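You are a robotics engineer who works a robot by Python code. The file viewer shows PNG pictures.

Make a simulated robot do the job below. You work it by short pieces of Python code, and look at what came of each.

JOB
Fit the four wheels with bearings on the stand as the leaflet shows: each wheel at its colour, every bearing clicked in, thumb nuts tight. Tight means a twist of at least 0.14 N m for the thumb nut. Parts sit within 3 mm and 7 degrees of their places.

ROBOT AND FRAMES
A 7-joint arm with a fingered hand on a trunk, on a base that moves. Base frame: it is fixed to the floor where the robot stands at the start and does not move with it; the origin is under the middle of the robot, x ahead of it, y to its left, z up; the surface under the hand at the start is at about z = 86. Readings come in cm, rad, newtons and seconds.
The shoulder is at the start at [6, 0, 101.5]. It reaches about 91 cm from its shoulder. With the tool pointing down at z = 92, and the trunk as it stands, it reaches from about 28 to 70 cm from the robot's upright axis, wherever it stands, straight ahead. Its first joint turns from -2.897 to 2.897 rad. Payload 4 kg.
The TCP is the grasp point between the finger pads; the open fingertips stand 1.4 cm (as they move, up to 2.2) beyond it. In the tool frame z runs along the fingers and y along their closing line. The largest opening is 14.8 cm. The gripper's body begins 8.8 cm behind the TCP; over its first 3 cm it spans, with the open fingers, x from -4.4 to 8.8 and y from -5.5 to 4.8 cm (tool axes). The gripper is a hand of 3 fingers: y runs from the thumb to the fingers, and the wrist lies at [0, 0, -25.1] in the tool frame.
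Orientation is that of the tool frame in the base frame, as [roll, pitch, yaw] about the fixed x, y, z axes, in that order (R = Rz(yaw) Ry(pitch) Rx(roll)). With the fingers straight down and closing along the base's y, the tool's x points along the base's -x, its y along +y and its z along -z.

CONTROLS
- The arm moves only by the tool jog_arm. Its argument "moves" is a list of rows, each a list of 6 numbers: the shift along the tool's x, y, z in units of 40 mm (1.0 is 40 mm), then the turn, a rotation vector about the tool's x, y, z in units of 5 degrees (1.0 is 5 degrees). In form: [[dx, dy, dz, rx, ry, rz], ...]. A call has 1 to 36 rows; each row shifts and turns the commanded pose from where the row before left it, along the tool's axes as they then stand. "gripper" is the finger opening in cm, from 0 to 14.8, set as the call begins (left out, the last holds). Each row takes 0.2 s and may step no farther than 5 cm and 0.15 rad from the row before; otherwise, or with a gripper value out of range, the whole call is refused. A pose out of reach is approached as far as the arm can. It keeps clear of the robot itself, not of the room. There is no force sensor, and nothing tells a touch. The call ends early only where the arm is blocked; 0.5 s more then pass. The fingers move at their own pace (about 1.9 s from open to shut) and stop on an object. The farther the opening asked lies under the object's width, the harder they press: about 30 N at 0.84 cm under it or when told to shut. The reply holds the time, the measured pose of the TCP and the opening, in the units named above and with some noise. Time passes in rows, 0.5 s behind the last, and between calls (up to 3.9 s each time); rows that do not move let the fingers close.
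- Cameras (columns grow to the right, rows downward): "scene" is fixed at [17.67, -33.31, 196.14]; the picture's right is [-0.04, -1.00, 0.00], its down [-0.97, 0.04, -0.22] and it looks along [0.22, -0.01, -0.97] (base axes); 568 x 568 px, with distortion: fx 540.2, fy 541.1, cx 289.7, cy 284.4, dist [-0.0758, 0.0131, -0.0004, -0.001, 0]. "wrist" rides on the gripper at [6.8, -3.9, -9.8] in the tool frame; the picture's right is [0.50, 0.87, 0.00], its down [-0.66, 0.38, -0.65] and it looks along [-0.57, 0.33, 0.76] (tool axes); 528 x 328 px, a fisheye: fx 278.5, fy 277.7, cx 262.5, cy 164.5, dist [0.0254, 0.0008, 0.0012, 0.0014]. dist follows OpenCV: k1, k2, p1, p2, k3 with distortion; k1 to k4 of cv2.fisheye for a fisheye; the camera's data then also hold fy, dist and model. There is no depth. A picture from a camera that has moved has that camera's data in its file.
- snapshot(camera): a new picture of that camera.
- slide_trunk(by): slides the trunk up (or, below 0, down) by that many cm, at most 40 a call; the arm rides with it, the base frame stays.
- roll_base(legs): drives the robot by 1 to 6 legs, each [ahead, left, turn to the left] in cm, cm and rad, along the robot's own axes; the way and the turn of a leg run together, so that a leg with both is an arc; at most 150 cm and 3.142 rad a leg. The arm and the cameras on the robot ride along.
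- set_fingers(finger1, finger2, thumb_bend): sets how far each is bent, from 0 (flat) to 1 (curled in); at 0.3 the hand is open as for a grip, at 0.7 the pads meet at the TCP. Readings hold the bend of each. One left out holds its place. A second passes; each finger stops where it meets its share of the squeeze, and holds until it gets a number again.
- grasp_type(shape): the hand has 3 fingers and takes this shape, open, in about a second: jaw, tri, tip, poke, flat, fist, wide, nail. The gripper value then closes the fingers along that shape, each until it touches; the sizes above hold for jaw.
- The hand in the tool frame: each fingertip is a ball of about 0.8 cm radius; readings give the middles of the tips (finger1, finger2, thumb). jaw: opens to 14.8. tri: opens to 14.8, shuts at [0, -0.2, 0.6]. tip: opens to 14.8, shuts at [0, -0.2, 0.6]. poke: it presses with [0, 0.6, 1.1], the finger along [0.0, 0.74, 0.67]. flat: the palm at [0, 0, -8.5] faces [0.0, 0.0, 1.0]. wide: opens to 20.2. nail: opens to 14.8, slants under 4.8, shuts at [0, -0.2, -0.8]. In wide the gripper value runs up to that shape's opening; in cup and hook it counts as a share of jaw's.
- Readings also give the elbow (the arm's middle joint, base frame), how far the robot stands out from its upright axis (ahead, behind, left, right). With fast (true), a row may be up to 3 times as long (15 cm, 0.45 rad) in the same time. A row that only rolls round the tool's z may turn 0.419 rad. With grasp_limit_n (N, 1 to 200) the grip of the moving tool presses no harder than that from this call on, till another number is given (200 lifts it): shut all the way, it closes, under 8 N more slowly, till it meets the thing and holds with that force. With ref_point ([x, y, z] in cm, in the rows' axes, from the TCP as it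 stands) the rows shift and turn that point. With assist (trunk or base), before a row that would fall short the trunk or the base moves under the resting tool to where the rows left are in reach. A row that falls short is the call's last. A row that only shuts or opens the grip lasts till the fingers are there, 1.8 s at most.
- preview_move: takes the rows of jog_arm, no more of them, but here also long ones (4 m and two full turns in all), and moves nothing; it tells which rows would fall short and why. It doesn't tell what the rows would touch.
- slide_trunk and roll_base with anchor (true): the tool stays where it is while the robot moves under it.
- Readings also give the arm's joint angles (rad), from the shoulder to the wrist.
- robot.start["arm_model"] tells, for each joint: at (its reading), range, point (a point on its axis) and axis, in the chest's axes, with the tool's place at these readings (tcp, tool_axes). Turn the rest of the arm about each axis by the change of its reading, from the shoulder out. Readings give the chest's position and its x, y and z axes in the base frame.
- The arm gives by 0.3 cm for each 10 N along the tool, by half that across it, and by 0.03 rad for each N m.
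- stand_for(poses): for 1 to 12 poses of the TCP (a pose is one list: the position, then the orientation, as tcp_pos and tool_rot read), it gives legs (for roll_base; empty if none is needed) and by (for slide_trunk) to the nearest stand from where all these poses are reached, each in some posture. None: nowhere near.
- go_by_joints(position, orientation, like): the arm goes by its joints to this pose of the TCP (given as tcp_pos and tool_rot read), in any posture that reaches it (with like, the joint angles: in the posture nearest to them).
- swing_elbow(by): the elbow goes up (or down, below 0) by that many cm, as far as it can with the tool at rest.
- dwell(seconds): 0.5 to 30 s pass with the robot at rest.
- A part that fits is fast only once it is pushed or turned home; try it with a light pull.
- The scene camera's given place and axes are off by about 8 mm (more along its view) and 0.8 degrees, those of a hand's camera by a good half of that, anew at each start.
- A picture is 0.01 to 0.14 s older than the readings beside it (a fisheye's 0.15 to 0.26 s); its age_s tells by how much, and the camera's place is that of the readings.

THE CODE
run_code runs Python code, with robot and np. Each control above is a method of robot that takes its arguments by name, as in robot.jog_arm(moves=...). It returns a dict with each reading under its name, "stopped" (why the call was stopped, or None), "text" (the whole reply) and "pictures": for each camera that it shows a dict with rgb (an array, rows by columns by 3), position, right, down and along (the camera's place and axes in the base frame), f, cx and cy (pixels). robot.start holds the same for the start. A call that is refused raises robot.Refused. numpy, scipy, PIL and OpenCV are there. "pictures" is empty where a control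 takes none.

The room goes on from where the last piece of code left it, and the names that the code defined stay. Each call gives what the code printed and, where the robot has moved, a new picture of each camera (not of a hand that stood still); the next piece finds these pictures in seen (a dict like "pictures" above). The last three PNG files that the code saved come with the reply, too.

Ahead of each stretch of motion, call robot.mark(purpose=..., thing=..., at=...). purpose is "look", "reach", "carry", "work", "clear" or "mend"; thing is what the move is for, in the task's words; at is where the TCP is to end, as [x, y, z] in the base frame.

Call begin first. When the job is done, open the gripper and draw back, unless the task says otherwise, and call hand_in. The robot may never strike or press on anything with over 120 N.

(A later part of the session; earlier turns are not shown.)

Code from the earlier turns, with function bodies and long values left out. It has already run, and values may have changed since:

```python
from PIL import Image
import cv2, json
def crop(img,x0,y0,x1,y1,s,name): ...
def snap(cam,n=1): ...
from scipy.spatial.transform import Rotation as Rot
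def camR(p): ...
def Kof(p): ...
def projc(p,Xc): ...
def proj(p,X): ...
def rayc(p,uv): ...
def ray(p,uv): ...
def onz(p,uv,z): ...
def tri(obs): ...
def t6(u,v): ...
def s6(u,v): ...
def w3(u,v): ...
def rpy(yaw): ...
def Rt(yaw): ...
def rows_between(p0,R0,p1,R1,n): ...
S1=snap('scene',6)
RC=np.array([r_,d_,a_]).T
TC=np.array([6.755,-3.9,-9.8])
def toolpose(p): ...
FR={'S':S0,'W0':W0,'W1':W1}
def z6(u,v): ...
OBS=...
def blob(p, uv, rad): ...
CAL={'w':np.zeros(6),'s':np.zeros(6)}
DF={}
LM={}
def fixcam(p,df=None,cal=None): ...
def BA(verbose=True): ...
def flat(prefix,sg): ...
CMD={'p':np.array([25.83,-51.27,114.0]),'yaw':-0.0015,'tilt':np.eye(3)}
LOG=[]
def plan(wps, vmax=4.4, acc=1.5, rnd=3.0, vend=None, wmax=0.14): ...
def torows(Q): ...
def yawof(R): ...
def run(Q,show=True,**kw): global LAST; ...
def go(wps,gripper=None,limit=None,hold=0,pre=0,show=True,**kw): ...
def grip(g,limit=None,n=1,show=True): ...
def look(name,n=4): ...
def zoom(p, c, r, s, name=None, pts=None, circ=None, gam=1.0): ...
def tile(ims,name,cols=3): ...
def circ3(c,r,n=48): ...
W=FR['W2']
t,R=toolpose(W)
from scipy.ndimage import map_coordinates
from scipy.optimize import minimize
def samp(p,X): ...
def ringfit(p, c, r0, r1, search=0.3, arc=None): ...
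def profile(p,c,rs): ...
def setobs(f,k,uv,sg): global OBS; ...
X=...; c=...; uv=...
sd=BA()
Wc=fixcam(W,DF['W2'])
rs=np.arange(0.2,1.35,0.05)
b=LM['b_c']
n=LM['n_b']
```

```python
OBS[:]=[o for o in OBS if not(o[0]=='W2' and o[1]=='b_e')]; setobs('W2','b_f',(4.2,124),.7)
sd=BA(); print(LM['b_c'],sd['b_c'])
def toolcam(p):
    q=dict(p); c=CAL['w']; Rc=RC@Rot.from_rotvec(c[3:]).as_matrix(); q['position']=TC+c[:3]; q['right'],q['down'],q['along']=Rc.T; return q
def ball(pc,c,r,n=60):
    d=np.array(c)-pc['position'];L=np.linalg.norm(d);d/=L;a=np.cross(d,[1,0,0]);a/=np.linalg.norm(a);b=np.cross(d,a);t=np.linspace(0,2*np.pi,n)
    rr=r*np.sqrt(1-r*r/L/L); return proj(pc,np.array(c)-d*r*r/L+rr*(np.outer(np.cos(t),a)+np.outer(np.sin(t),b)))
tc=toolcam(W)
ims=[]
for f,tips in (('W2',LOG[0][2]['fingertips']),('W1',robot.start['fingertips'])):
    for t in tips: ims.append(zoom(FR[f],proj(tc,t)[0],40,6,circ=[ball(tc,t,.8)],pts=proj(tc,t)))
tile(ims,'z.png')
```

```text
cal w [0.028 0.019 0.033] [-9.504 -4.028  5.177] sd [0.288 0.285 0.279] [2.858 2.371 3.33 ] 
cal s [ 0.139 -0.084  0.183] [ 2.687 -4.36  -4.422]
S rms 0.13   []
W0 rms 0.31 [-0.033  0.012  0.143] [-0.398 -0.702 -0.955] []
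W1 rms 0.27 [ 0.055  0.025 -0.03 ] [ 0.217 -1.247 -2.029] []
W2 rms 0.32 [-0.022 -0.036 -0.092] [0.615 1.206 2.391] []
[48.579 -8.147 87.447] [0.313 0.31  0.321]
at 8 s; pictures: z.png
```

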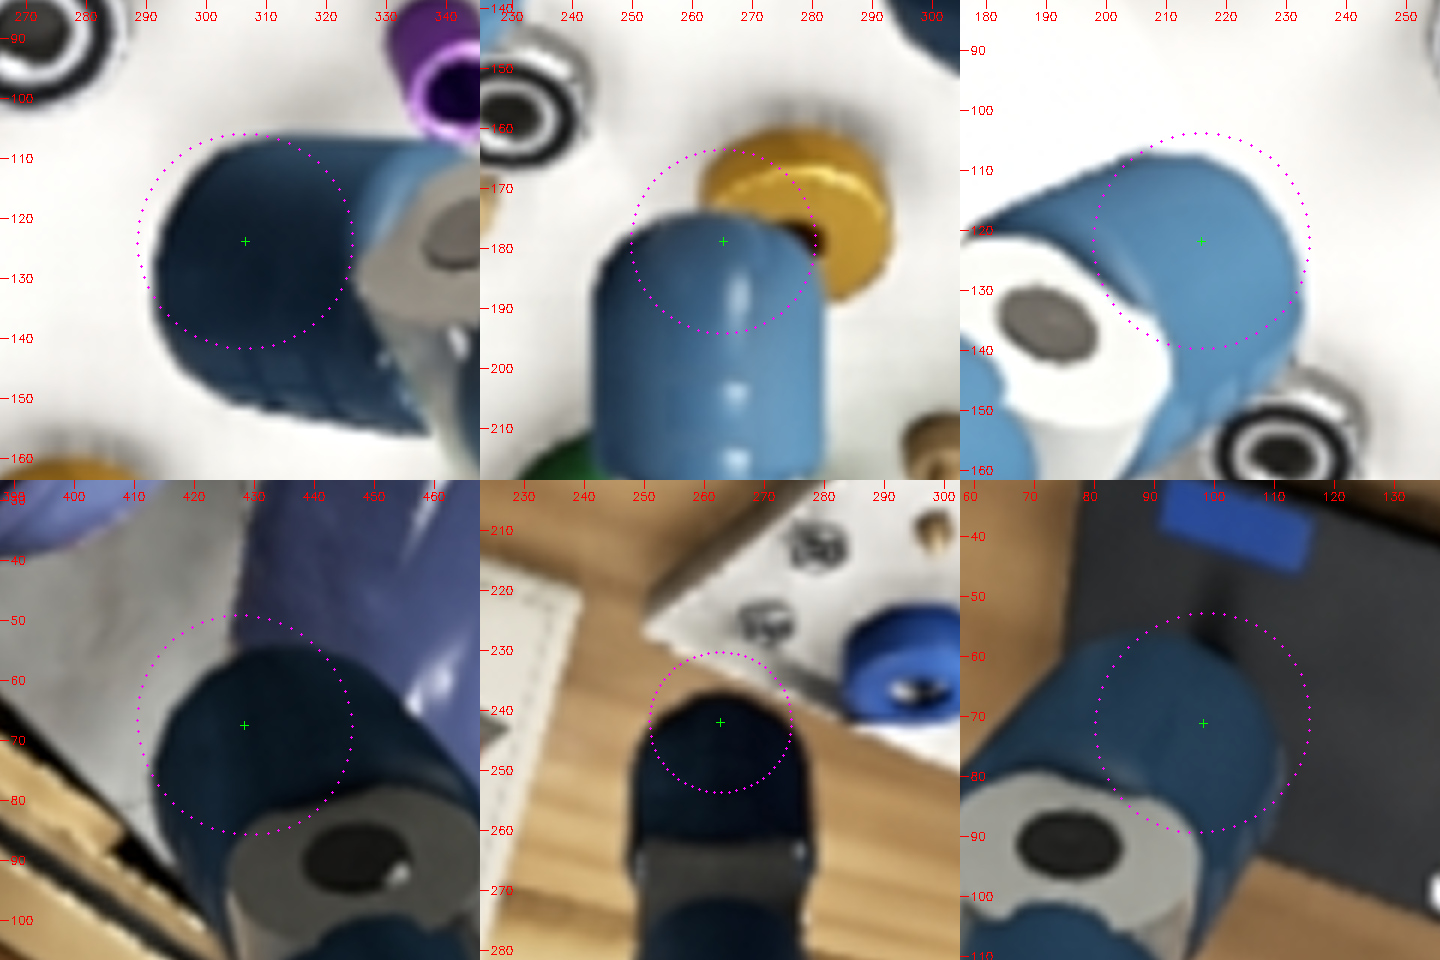

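```python
r=go([(48.35,-8.05,89.5,0,2.5),(48.35,-8.05,87.95,0,0.8)],hold=1)
W=look('W3'); t,R=toolpose(W); print(t-CMD['p'],Rot.from_matrix(R@Rt(0).T).as_rotvec()*1000)
zoom(W,(262,150),90,7,'z2.png');
```

```text
t=9.8 n=6 cmd [48.35 -8.05 87.95] yaw 0.0 | tcp-cmd [0.03 0.05 0.1 ] [-0.6 -1.  -0.6] 
   gap 3.15 tips [[1.9, 1.15, 0.61], [-1.98, 1.26, 0.61], [0.01, -2.41, 0.6]] bend [0.62, 0.62, 0.61] q [-0.853, 0.731, -0.716, 1.923, 0.693, 0.75, -1.838] chest [0.58, -20.76, 111.4] stopped None
[ 0.094 -0.037  0.053] [-1.274 -1.137 -2.099]
at 10 s; pictures: scene, wrist, z2.png
```

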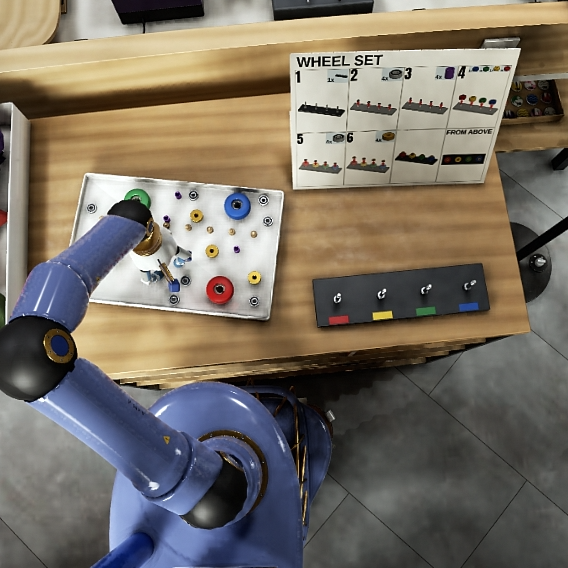

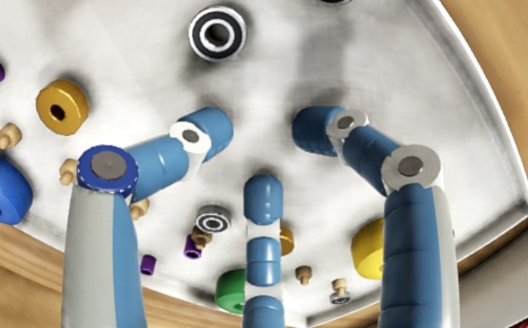

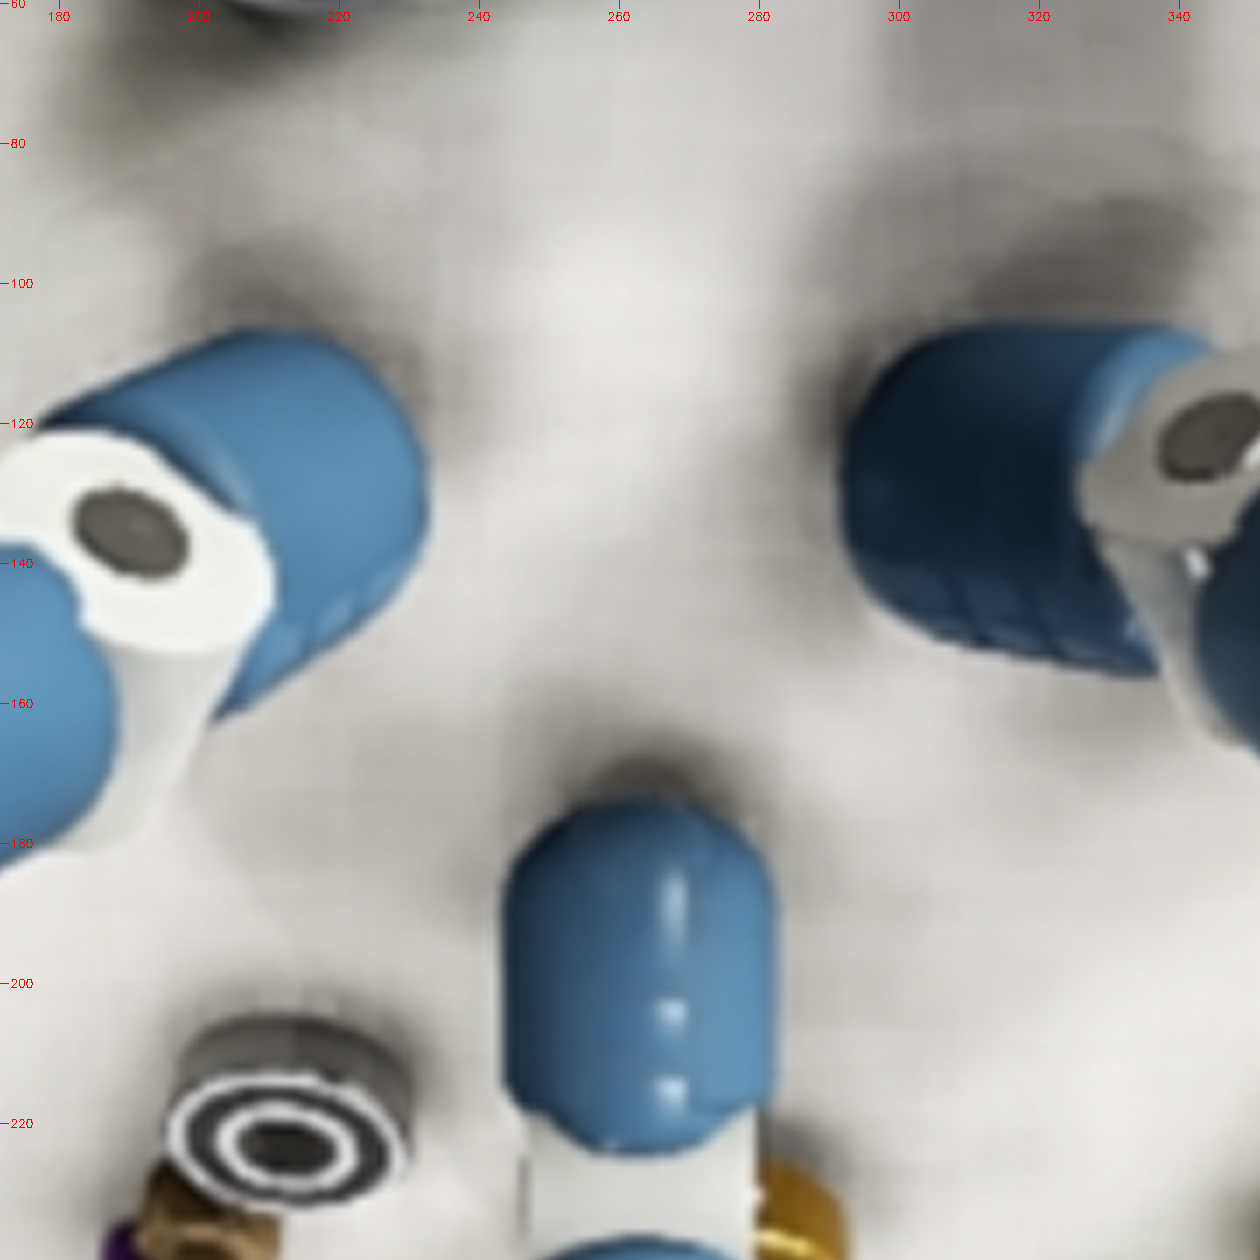

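```python
Wc=fixcam(W); S=snap('scene',6); Sc=fixcam(S)
print(onz(Wc,(217,33),87.3), onz(Sc,(186,281),87.3))
for k in ('b_c','b_b','b_d','s_b','n_b','n_d','b_h'): print(k,LM[k],proj(Wc,LM[k]))
zoom(S,(170,260),60,9,'z.png',pts=proj(Sc,[LM[k] for k in LM if k[0] in 'bsnp']))
crop(W['rgb'],0,0,528,328,3,'w.png')
CMDs=dict(CMD); CMD.update(p=np.array([48.4,-8.5,94.5]),yaw=0.); Q=plan([(48.35,-8.05,89.5,0,2.5),(48.35,-8.05,87.95,0,0.8)]); print(Q,np.array(torows(Q))); CMD.update(CMDs)
print(LAST['text'])
```

```text
[[ 44.806 -12.123  87.3  ]] [[ 44.764 -12.417  87.3  ]]
b_c [48.579 -8.147 87.447] [[260.331 145.069]]
b_b [40.986 -9.807 87.447] [[326.262 -23.029]]
b_d [55.299 -7.929 87.449] [[210.725 221.461]]
s_b [46.483 -3.999 87.725] [[356.989 152.954]]
n_b [ 50.892 -17.85   88.218] [[ 54.958 111.541]]
n_d [54.83  -3.887 88.221] [[270.719 246.181]]
b_h [61.951  8.525 87.449] [[337.96  298.897]]
[[48.392 -8.425 93.665  0.   ]
 [48.372 -8.252 91.746  0.   ]
 [48.353 -8.076 89.679  0.   ]
 [48.35  -8.05  88.566  0.   ]
 [48.35  -8.05  87.95   0.   ]] [[ 0.002  0.019  0.209  0.     0.    -0.   ]
 [ 0.005  0.043  0.48   0.     0.    -0.   ]
 [ 0.005  0.044  0.517  0.     0.    -0.   ]
 [ 0.001  0.007  0.278  0.     0.    -0.   ]
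 [ 0.     0.     0.154  0.     0.    -0.   ]]
clock: 9.8
tcp_pos: [48.38, -8.0, 88.05]
tool_rot: [-3.141, 0.001, 3.141]
finger_gap: 3.15
shape: jaw
bend: [0.62, 0.62, 0.61]
fingertips: [[1.9, 1.15, 0.61], [-1.98, 1.26, 0.61], [0.01, -2.41, 0.6]]
joint angles: [-0.853, 0.731, -0.716, 1.923, 0.693, 0.75, -1.838]
elbow: [24.65, -4.1, 134.69]
joints allow a turn about the tool's z of: [5.236, -2.618]
trunk travel left (down, up): [-55.0, 4.0]
robot x, y, heading: [0.42, -20.54, -0.005]
stands out: [53.9, 29.1, 31.4, 30.2]
chest position: [0.58, -20.76, 111.4]
chest axes: [[1.0, -0.0015, 0.0], [0.0015, 1.0, -0.0001], [0.0, 0.0001, 1.0]]
at 10 s; pictures: z.png, w.png
```

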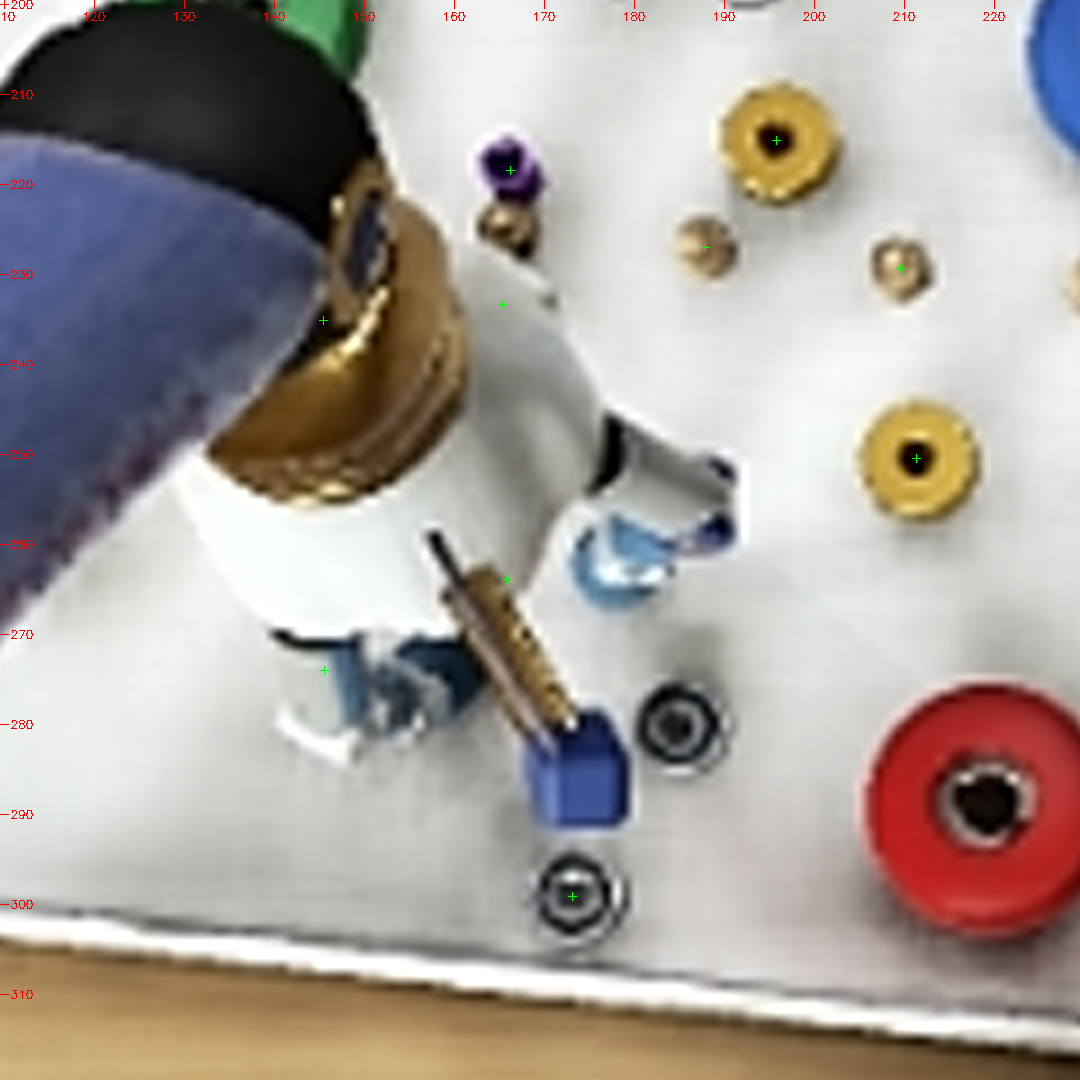

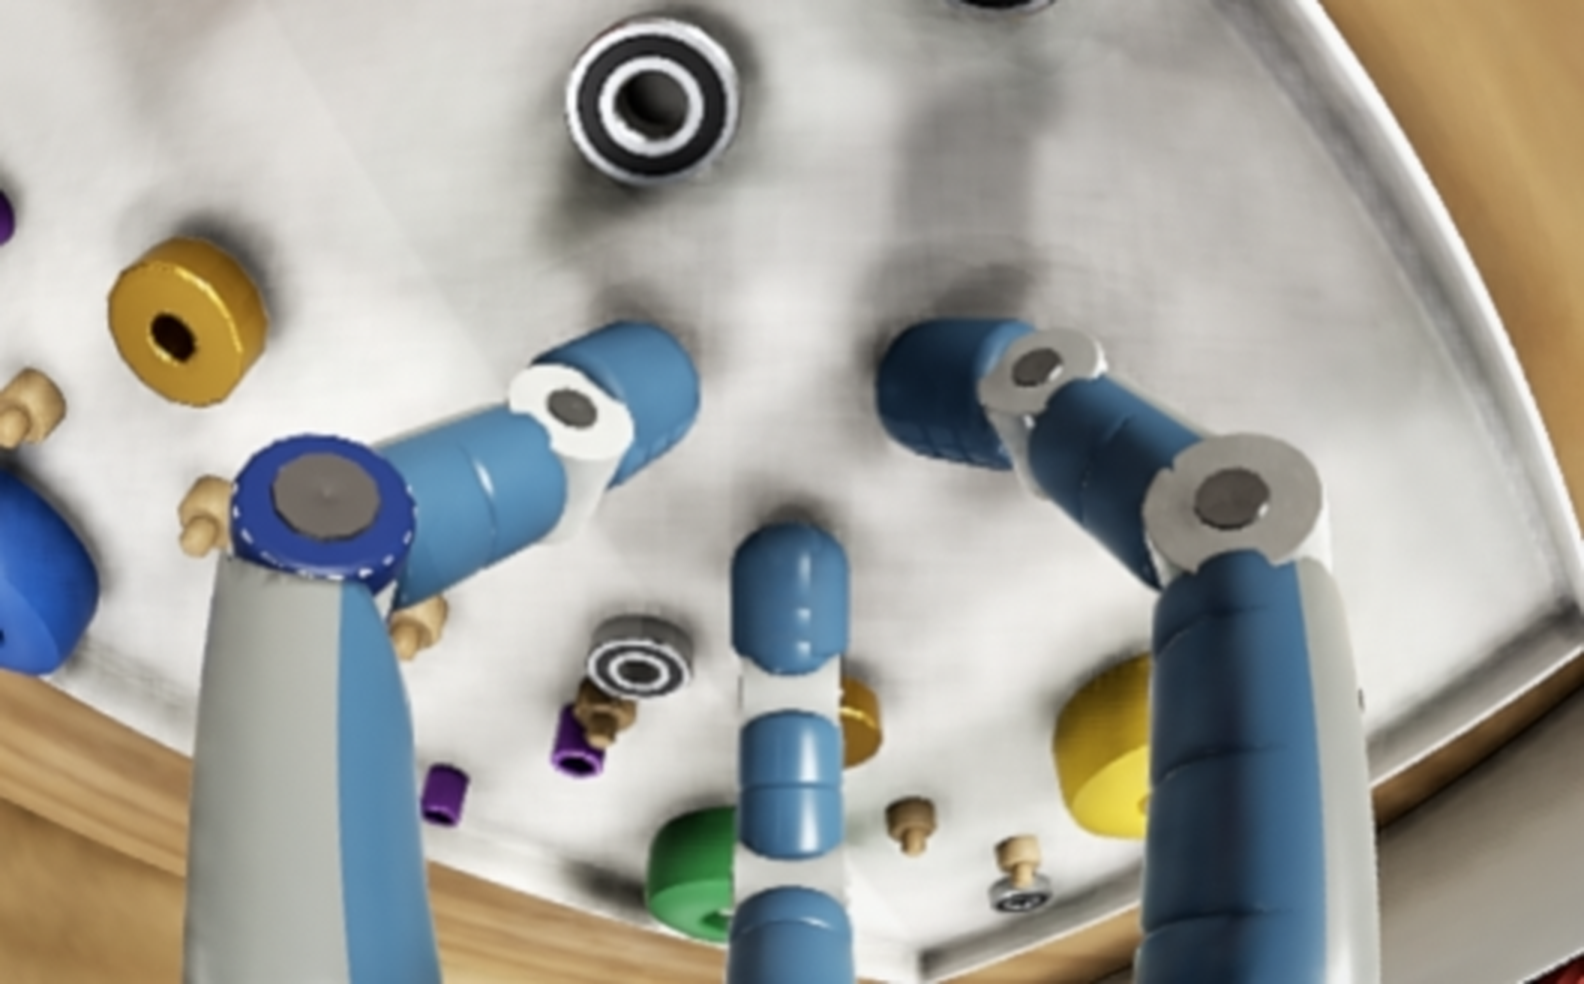

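```python
FR['S2']=S
def addring(f,k,guess=None,r0=.3,r1=1.0,search=.3,sg=.3,arc=None):
    pc=fixcam(FR[f],DF.get(f)); X,uv,c=ringfit(pc,LM[k] if guess is None else guess,r0,r1,search,arc); setobs(f,k,uv,sg); print(f,k,X,uv,round(c,2)); return X
addring('W3','b_d'); addring('W3','b_c2',np.array([44.8,-12.1,87.45])); addring('S2','b_c2',np.array([44.8,-12.3,87.45]),.15,.95,sg=.2)
addring('W3','n_b',r0=.25,r1=.7); addring('W3','b_h',sg=.7)
FR['W2']['sig']=np.r_[[.15]*3,[.003]*3]
sd=BA(); print(LM['b_c'],LM['b_c2'],sd['b_c2'])
tc=toolcam(W)
def onplane(pc,uv,n,d):
    r=ray(pc,uv)[0]; return pc['position']+r*(d-pc['position']@n)/(r@n)
for nm,uv in (('dip3',(190,135.5)),('pip3',(108.5,165)),('dip15',(76,91)),('pip15',(58.7,163))):
    print(nm,onplane(tc,uv,np.array([1,0,0]),1.0))
Wc=fixcam(W,DF['W3']); t,R=toolpose(W); print('old bearing in tool frame',R.T@(LM['b_c']-t-DF['W3'][:3]))
zoom(W,(262,150),70,8,'z2.png',circ=[proj(Wc,circ3(LM['b_c'],1.1)),proj(Wc,circ3(LM['b_c']-[0,0,.7],1.1))],gam=1.6);
```

```text
W3 b_d [55.451 -7.748 87.449] [212.493 223.593] 0.38
W3 b_c2 [ 44.842 -12.097  87.45 ] [216.617  35.114] 0.44
S2 b_c2 [ 44.885 -12.177  87.45 ] [184.718 280.311] 0.89
W3 n_b [ 50.854 -17.711  88.218] [ 57.335 111.949] 0.37
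W3 b_h [62.198  8.706 87.449] [337.644 299.906] 1.53
cal w [0.009 0.013 0.037] [-9.634 -3.521  3.4  ] sd [0.287 0.285 0.279] [2.608 2.167 3.355] 
cal s [ 0.042 -0.046  0.191] [ 3.762 -4.358 -6.102]
S rms 0.13   []
W0 rms 0.32 [-0.047  0.023  0.143] [ 0.02  -0.615 -0.991] []
W1 rms 0.28 [ 0.066  0.032 -0.026] [ 0.47  -1.426 -2.091] []
W2 rms 0.2 [-0.038  0.028 -0.111] [2.118 0.703 2.133] []
W3 rms 0.39 [-0.005 -0.066 -0.058] [-1.031  0.904  1.491] []
S2 rms 0.14   []
[48.563 -8.095 87.476] [ 44.843 -12.173  87.48 ] [0.302 0.3   0.307]
dip3 [ 1.    -3.377 -2.348]
pip3 [ 1.    -5.213 -4.861]
dip15 [ 1.    -7.535 -2.55 ]
pip15 [ 1.    -6.4   -5.452]
old bearing in tool frame [-0.123  0.058  0.469]
at 10 s; pictures: z2.png
```

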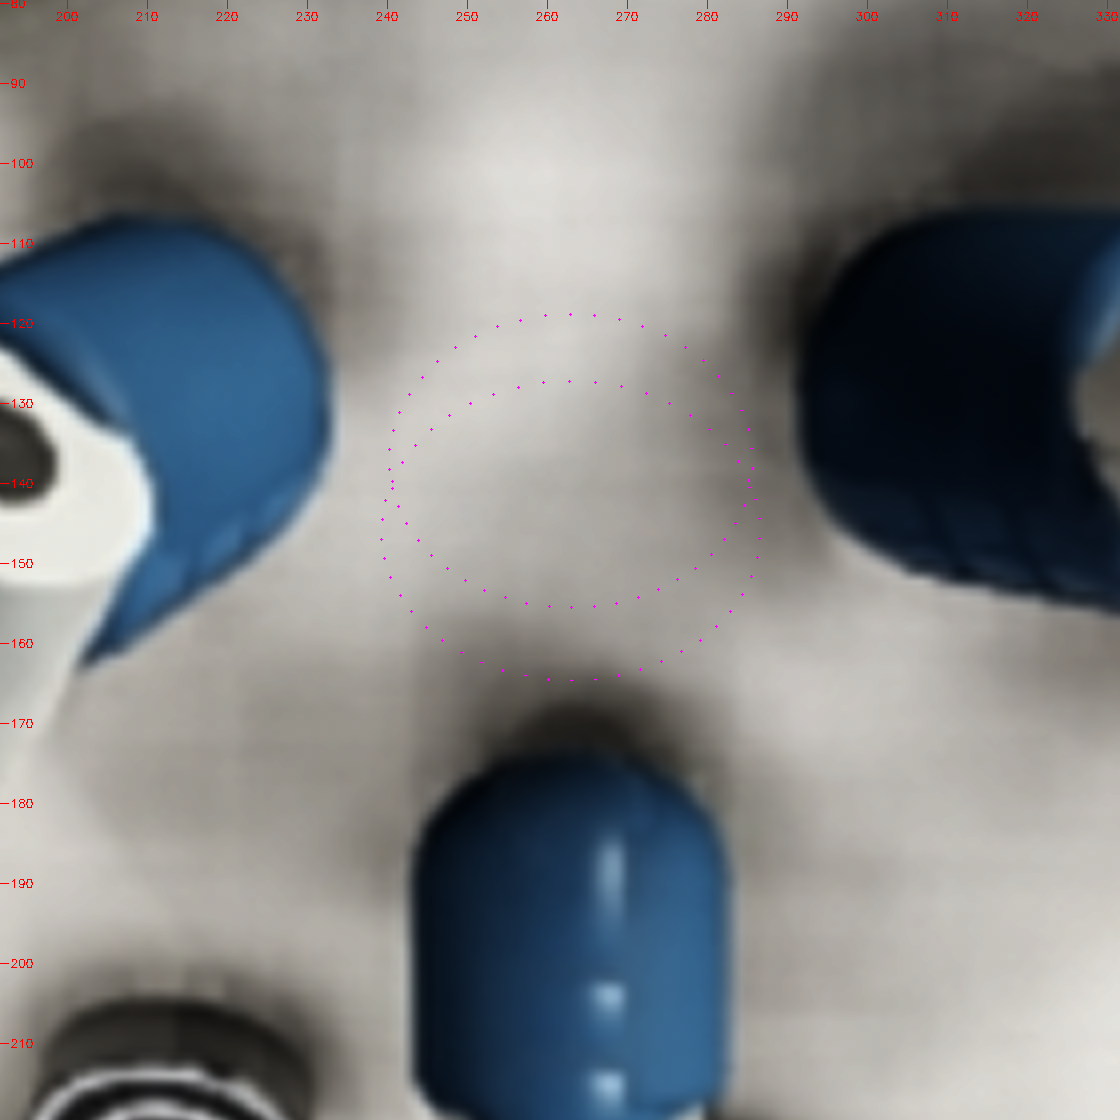

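```python
robot.mark(purpose='mend',thing='bearing',at=[44.8,-12.15,88.0])
Y=np.radians(-35)
r=go([(48.35,-8.05,90.6,0,1.5),(44.78,-12.17,90.6,Y,2.0),(44.78,-12.17,89.6,Y,0.6)],gripper=3.8,rnd=1.0,hold=1,vmax=2.0)
W=look('W4'); t,R=toolpose(W); print(t-CMD['p'],Rot.from_matrix(R@Rt(CMD['yaw']).T).as_rotvec()*1000)
addring('W4','b_c2')
```

```text
t=11.8 n=9 cmd [ 44.78 -12.17  89.6 ] yaw -35.0 | tcp-cmd [ 0.15 -0.04 -0.07] [-5.2 -1.2  1.3] 
   gap 3.84 tips [[2.26, 1.41, 0.64], [-2.3, 1.29, 0.6], [-0.07, -2.7, 0.63]] bend [0.6, 0.6, 0.6] q [-0.956, 0.674, -0.895, 2.093, 0.784, 0.752, -1.408] chest [0.59, -20.76, 111.37] stopped None
[ 0.045  0.177 -0.085] [-2.975 -0.423  0.789]
W4 b_c2 [ 44.733 -12.122  87.48 ] [260.437 124.477] 0.34
at 12 s; pictures: scene, wrist
```

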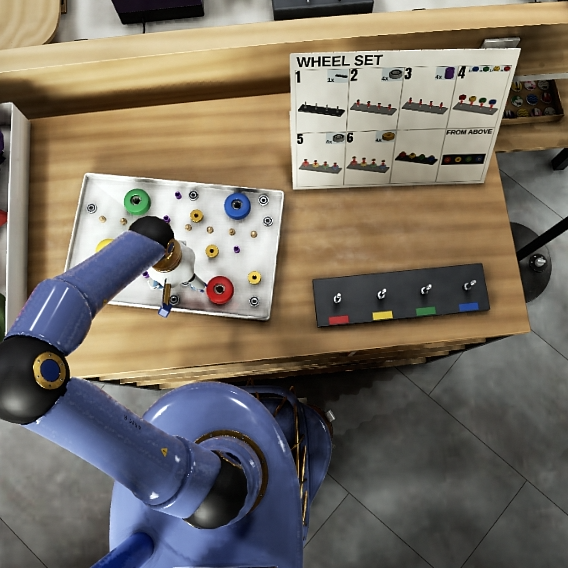

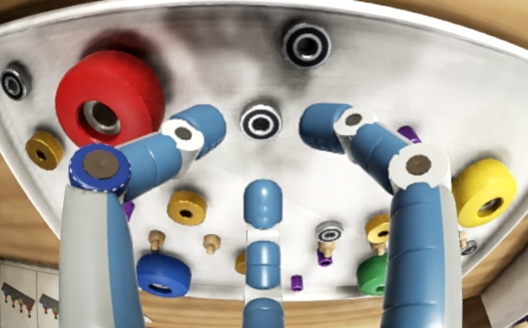

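```python
for k in ('b_b','b_a','b_d'): addring('W4',k,search=.4)
for k in ('n_b','n_a'): addring('W4',k,r0=.25,r1=.7,search=.4)
sd=BA(); print(LM['b_c2'],sd['b_c2'])
Wc=fixcam(W,DF['W4']); t,R=toolpose(W); print('bearing in tool frame',R.T@(LM['b_c2']-t-DF['W4'][:3]), 'tool',t+DF['W4'][:3])
tile([zoom(W,(108,95),64,5),zoom(W,(485,193),40,8)],'z.png')
```

```text
W4 b_b [40.843 -9.73  87.477] [307.109  46.856] 0.61
W4 b_a [ 39.948 -26.379  87.476] [11.61 85.5 ] 0.64
W4 b_d [55.059 -7.837 87.486] [329.269 234.946] 0.7
W4 n_b [ 50.659 -17.642  88.164] [185.472 213.29 ] 0.35
W4 n_a [ 44.681 -26.333  88.171] [ 40.596 154.192] 0.71
cal w [0.005 0.12  0.039] [-11.306  -3.205   2.197] sd [0.151 0.152 0.279] [2.226 1.959 2.974] 
cal s [0.07  0.037 0.206] [ 3.729 -4.759 -7.027]
S rms 0.13   []
W0 rms 0.33 [-0.068  0.015  0.11 ] [-0.291  0.041 -1.08 ] []
W1 rms 0.29 [ 0.06   0.024 -0.051] [-0.006 -0.819 -2.203] []
W2 rms 0.18 [-0.053  0.048 -0.135] [2.044 0.457 1.926] []
W3 rms 0.4 [ 0.007 -0.05  -0.092] [-0.257  0.77   1.599] []
S2 rms 0.1   []
W4 rms 0.09 [ 0.014 -0.005  0.077] [-0.599 -0.893  0.234] []
[ 44.855 -12.043  87.521] [0.15  0.151 0.296]
bearing in tool frame [-0.036 -0.023  2.072] tool [ 44.839 -11.998  89.592]
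at 12 s; pictures: z.png
```

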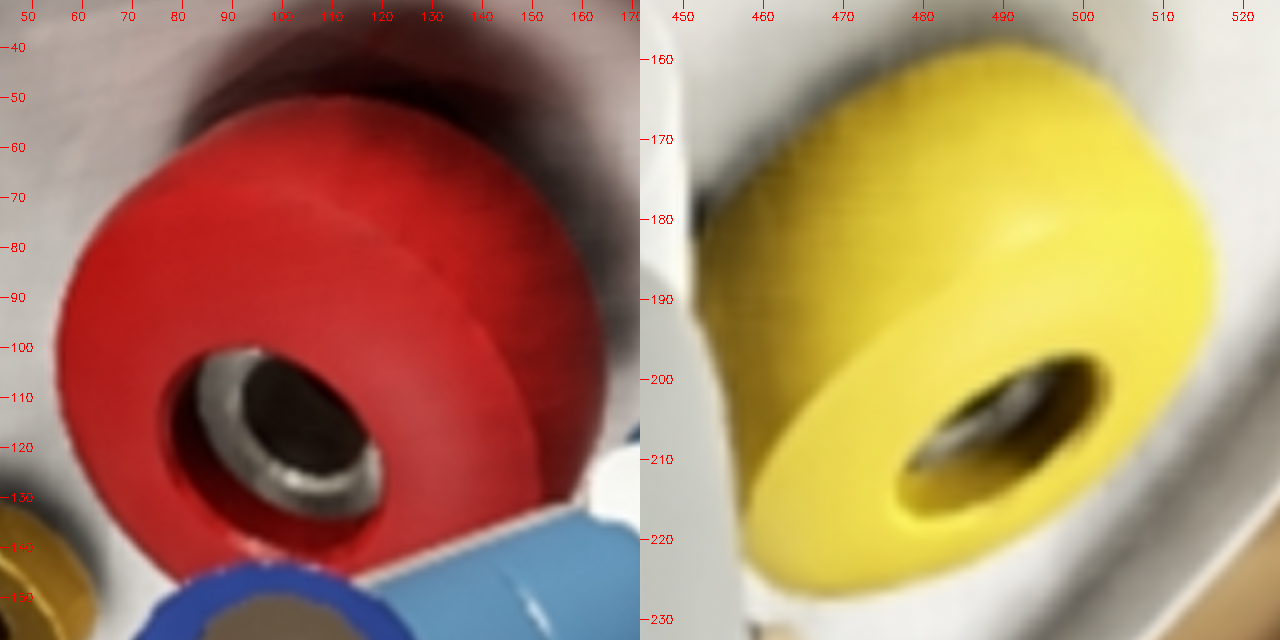

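```python
r=go([(44.79,-12.2,88.0,Y,0.45)],hold=1)
W=look('W5'); t,R=toolpose(W); print(t-CMD['p'],Rot.from_matrix(R@Rt(CMD['yaw']).T).as_rotvec()*1000)
addring('W5','b_c2')
zoom(W,(262,150),70,8,'z2.png',gam=1.3);
```

```text
t=12.9 n=5 cmd [ 44.79 -12.2   88.  ] yaw -35.0 | tcp-cmd [0.09 0.11 0.04] [-5.8 -2.   2.3] 
   gap 3.84 tips [[2.26, 1.41, 0.64], [-2.3, 1.29, 0.6], [-0.07, -2.7, 0.63]] bend [0.6, 0.6, 0.6] q [-0.925, 0.7, -0.853, 2.094, 0.817, 0.721, -1.435] chest [0.6, -20.76, 111.37] stopped None
[0.19  0.057 0.049] [-6.418 -1.834  2.56 ]
W5 b_c2 [ 44.91  -12.193  87.521] [259.88  141.172] 0.38
at 13 s; pictures: scene, wrist, z2.png
```

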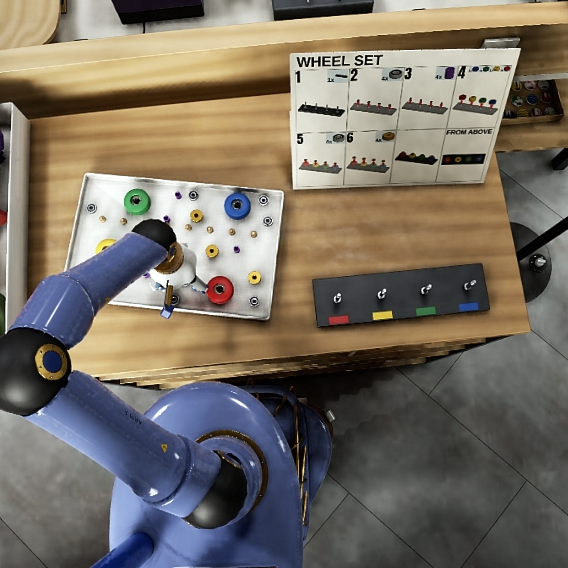

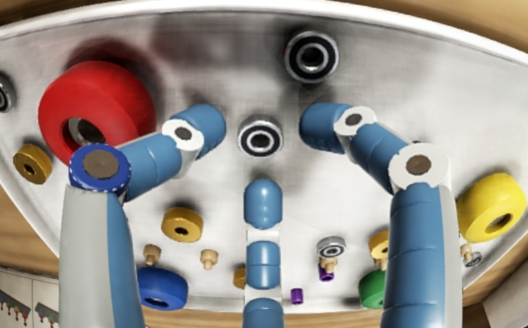

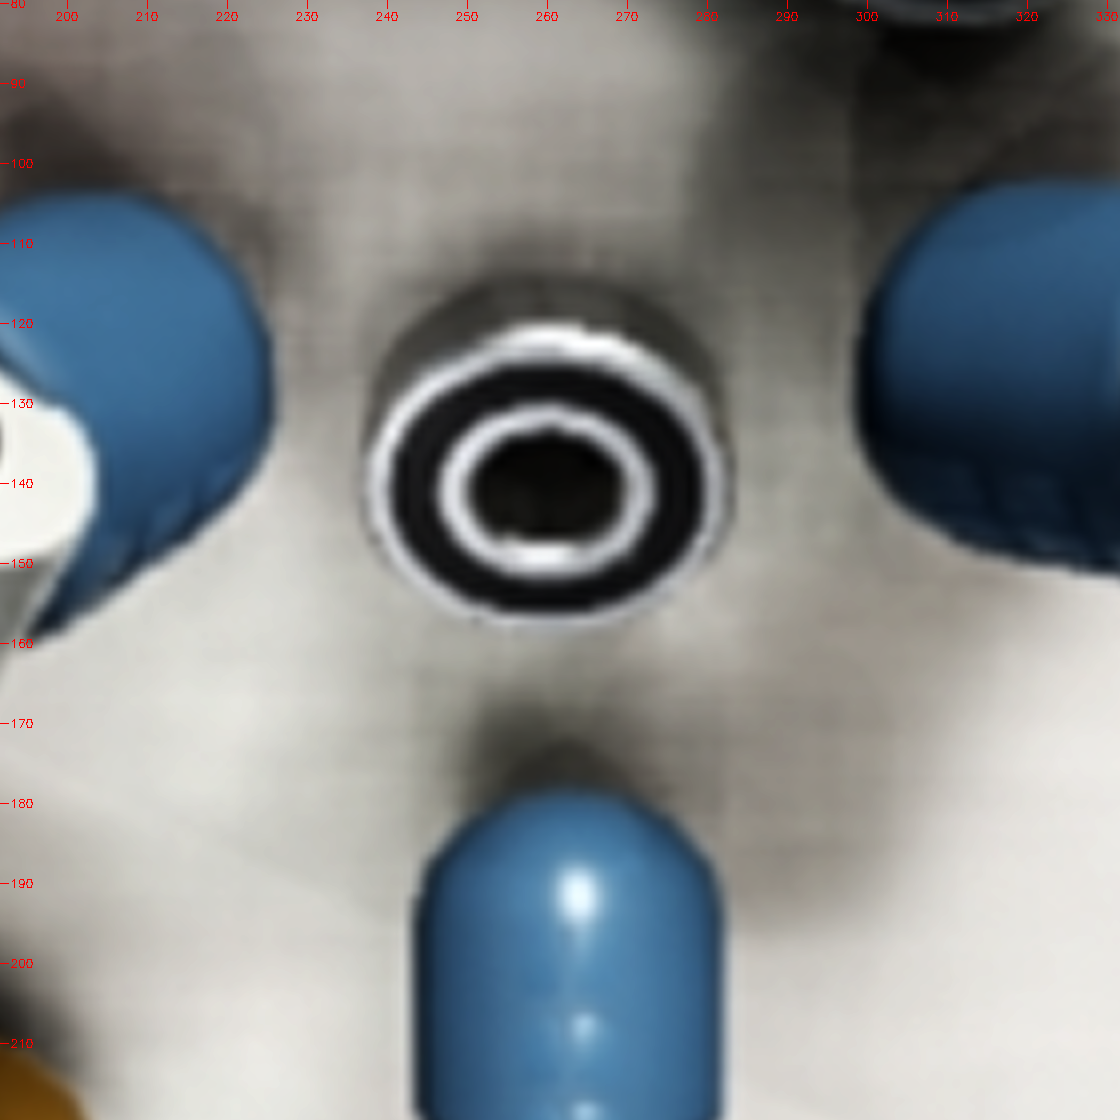

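```python
r=go([(44.76,-12.24,87.7,Y,0.3)],hold=1)
W=look('W6'); t,R=toolpose(W); print(t-CMD['p'],Rot.from_matrix(R@Rt(CMD['yaw']).T).as_rotvec()*1000)
addring('W6','b_c2')
for f in('W5','W6'):
    for k in ('b_b','b_d'): addring(f,k,search=.3)
    for k in ('n_b','n_a'): addring(f,k,r0=.25,r1=.7,search=.3)
sd=BA()
for f in ('W2','W3','W4','W5','W6'):
    t,R=toolpose(FR[f]); print(f,t+DF[f][:3]-FR[f]['cmd'][0],(Rot.from_rotvec(DF[f][3:])*Rot.from_matrix(R@Rt(FR[f]['cmd'][1]).T)).as_rotvec()*1000)
zoom(W,(262,150),70,8,'z2.png',gam=1.3);
```

```text
t=13.6 n=3 cmd [ 44.76 -12.24  87.7 ] yaw -35.0 | tcp-cmd [0.19 0.05 0.3 ] [-3.  -1.5  2.3] 
   gap 3.87 tips [[2.29, 1.4, 0.46], [-2.3, 1.29, 0.6], [-0.07, -2.7, 0.63]] bend [0.6, 0.6, 0.6] q [-0.918, 0.7, -0.85, 2.096, 0.82, 0.717, -1.44] chest [0.54, -20.75, 111.38] stopped None
[0.099 0.108 0.327] [-2.226 -0.74   2.464]
W6 b_c2 [ 44.982 -12.191  87.521] [260.062 144.775] 0.41
W5 b_b [41.038 -9.821 87.513] [312.065  57.642] 0.96
W5 b_d [55.225 -7.928 87.52 ] [331.468 251.018] 0.82
W5 n_b [ 50.938 -17.744  88.134] [180.784 230.65 ] 0.42
W5 n_a [ 44.931 -26.483  88.133] [ 28.576 168.081] 0.77
W6 b_b [41.006 -9.774 87.513] [312.972  59.824] 0.89
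W6 b_d [55.554 -7.813 87.52 ] [332.225 254.09 ] 0.84
W6 n_b [ 51.158 -17.887  88.134] [180.032 234.385] 0.49
W6 n_a [ 44.984 -26.826  88.133] [ 26.045 171.364] 0.77
cal w [0.118 0.035 0.032] [-11.538  -3.365   1.579] sd [0.132 0.129 0.279] [2.116 1.91  2.785] 
cal s [-0.     0.004  0.194] [ 3.504 -4.213 -7.202]
S rms 0.13   []
W0 rms 0.33 [-0.068  0.014  0.106] [-0.228  0.08  -1.336] []
W1 rms 0.29 [ 0.061  0.027 -0.047] [ 0.107 -0.799 -2.397] []
W2 rms 0.19 [-0.054  0.032 -0.13 ] [2.098 0.454 1.79 ] []
W3 rms 0.42 [ 0.012 -0.067 -0.081] [-0.279  0.786  1.325] []
S2 rms 0.08   []
W4 rms 0.08 [ 0.045 -0.102  0.092] [-0.371 -0.929 -0.218] []
W5 rms 0.05 [-0.077  0.061  0.096] [-0.081 -0.472  0.507] []
W6 rms 0.1 [ 0.035  0.044 -0.131] [-0.383  0.486  0.633] []
W2 [ 0.144 -0.149 -0.173] [ 0.492 -1.538  1.018]
W3 [ 0.107 -0.103 -0.029] [-1.554 -0.352 -0.773]
W4 [0.09  0.075 0.008] [-3.347 -1.352  0.57 ]
W5 [0.113 0.118 0.145] [-6.499 -2.307  3.065]
W6 [0.134 0.151 0.196] [-2.608 -0.255  3.098]
at 14 s; pictures: scene, wrist, z2.png
```

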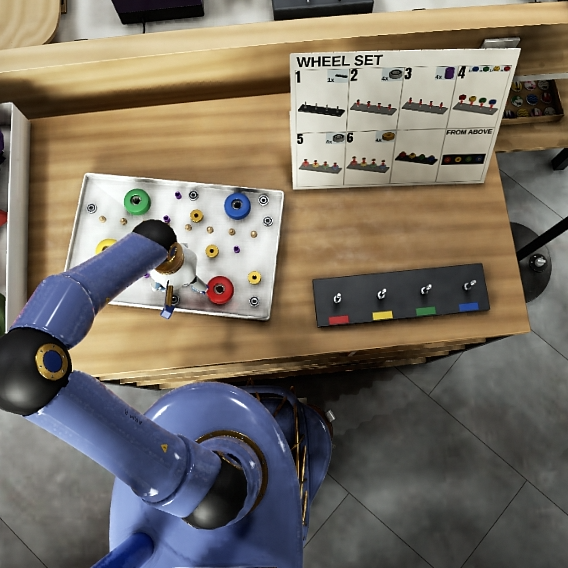

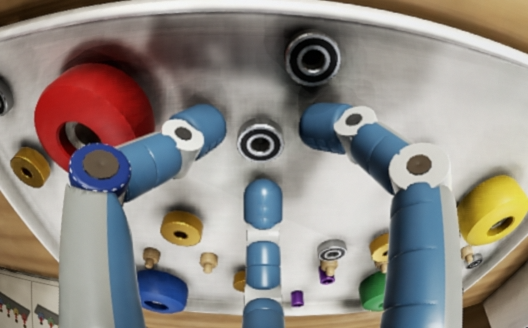

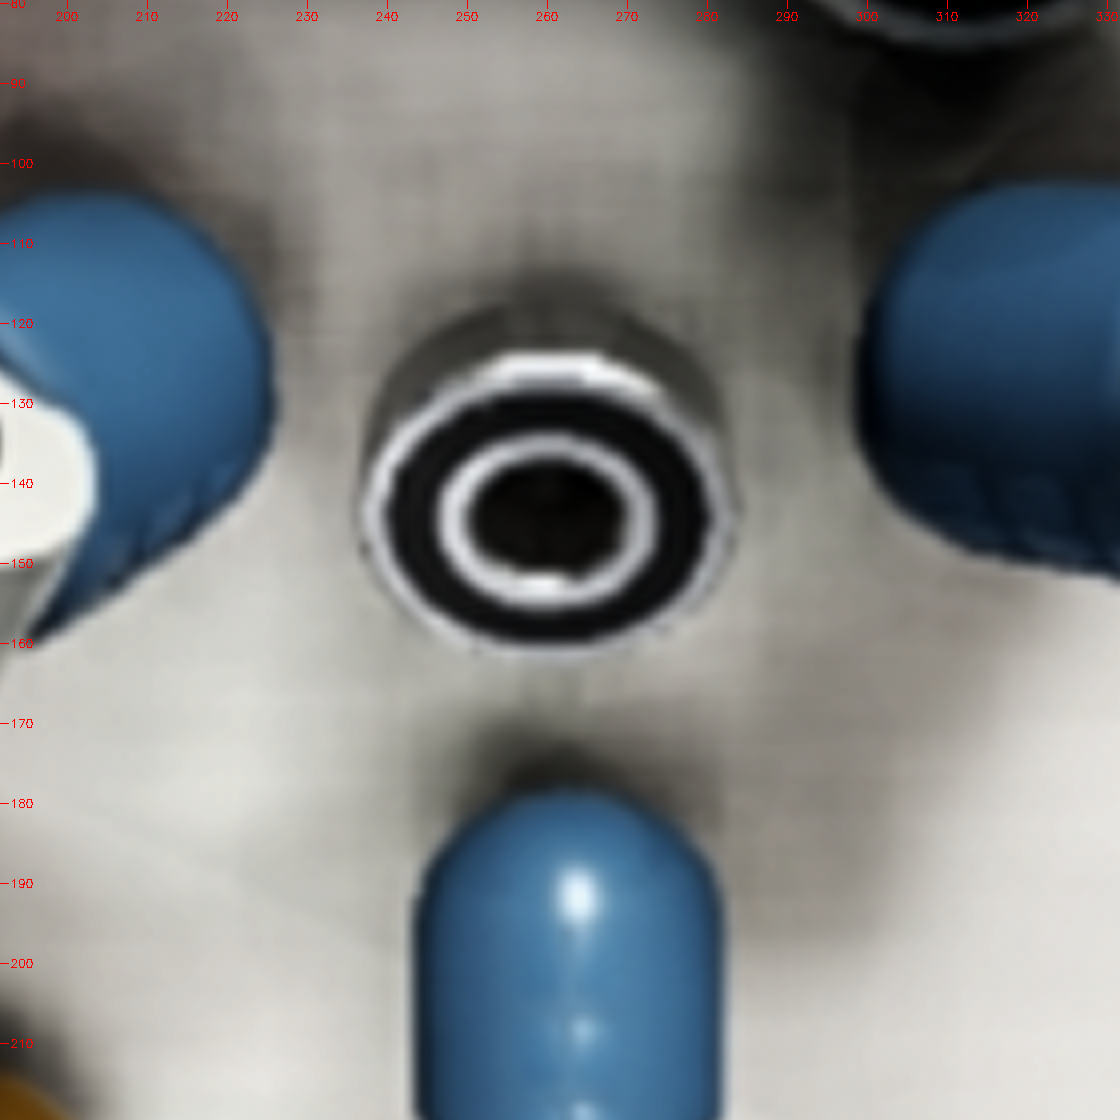

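```python
robot.mark(purpose='reach',thing='bearing',at=[44.8,-12.15,87.9])
r=grip(0,limit=8,n=1)
W=look('W7'); zoom(W,(262,150),70,8,'z2.png',gam=1.3);
```

```text
t=14.4 n=1 cmd [ 44.76 -12.24  87.7 ] yaw -35.0 | tcp-cmd [-0.05 -0.05  0.32] [-7.4  2.7  1.3] 
   gap 2.6 tips [[1.96, 1.06, 0.62], [-1.7, 0.96, 0.57], [-0.06, -2.33, 0.7]] bend [0.63, 0.64, 0.63] q [-0.92, 0.702, -0.853, 2.094, 0.812, 0.724, -1.433] chest [0.52, -20.81, 111.59] stopped None
at 15 s; pictures: scene, wrist, z2.png
```

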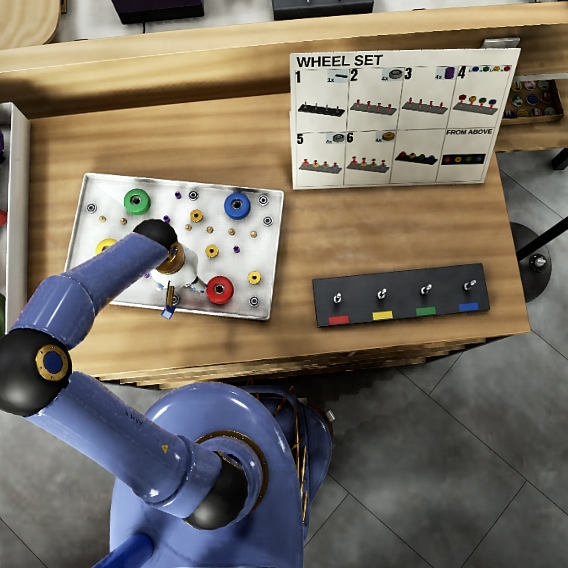

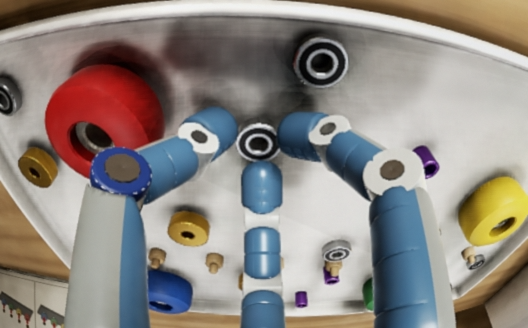

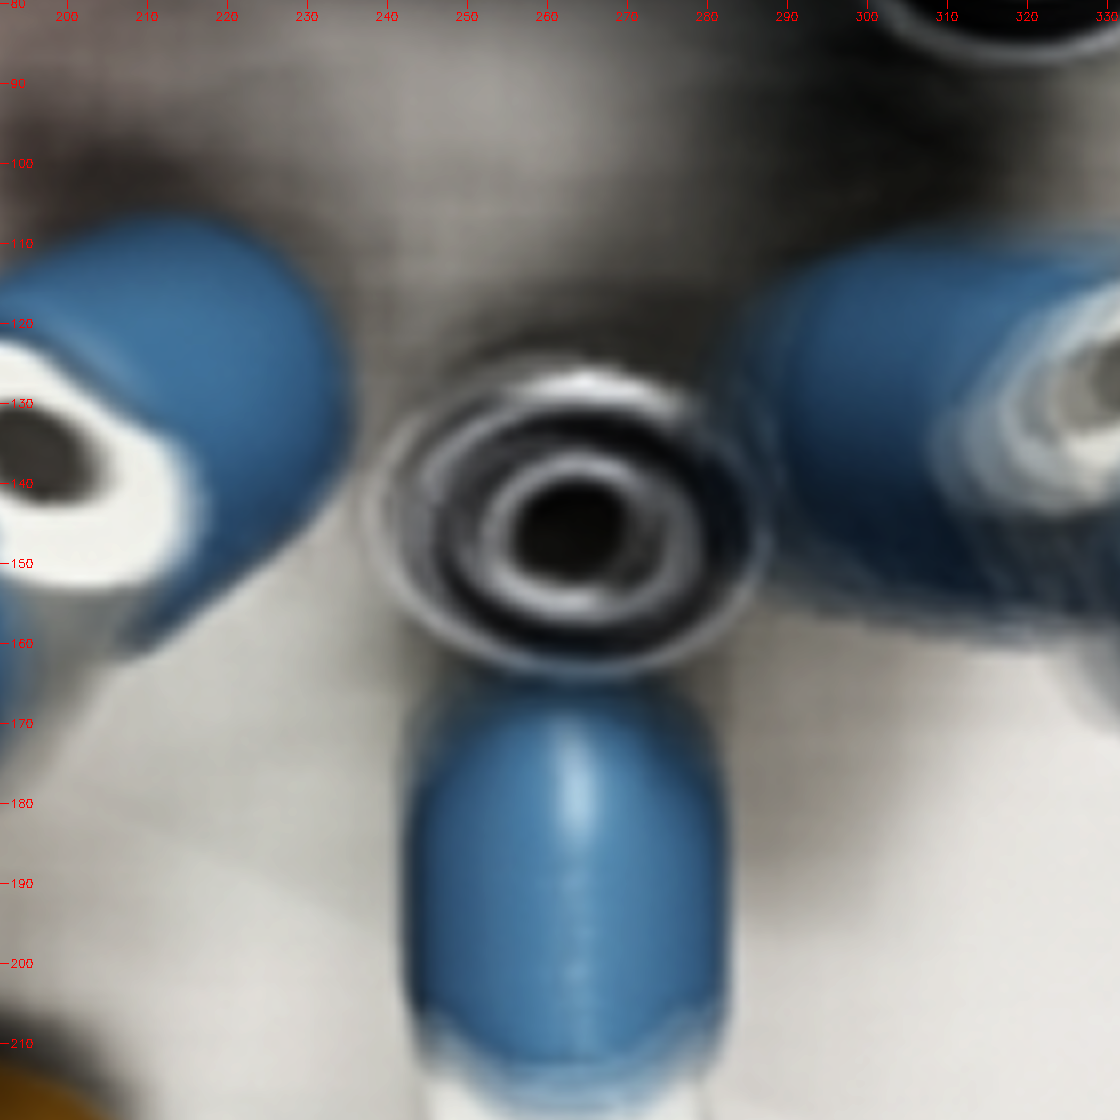

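```python
r=robot.dwell(seconds=0.5); print(r['text'])
W=look('W7'); zoom(W,(262,150),70,8,'z2.png',gam=1.3);
```

```text
clock: 15.8
tcp_pos: [44.6, -12.66, 88.27]
tool_rot: [-3.13, 0.001, 2.531]
finger_gap: 1.17
shape: jaw
bend: [0.65, 0.66, 0.68]
fingertips: [[1.51, 0.87, 0.59], [-1.35, 0.71, 0.52], [0.04, -1.67, 0.96]]
joint angles: [-0.923, 0.702, -0.86, 2.093, 0.805, 0.731, -1.428]
elbow: [23.11, -3.77, 135.91]
trunk travel left (down, up): [-55.0, 4.0]
robot x, y, heading: [0.42, -20.54, -0.005]
stands out: [50.1, 29.1, 31.3, 30.2]
chest position: [0.48, -20.84, 111.59]
chest axes: [[1.0, -0.0016, 0.0012], [0.0016, 1.0, 0.0007], [-0.0012, -0.0007, 1.0]]
at 16 s; pictures: scene, wrist, z2.png
```

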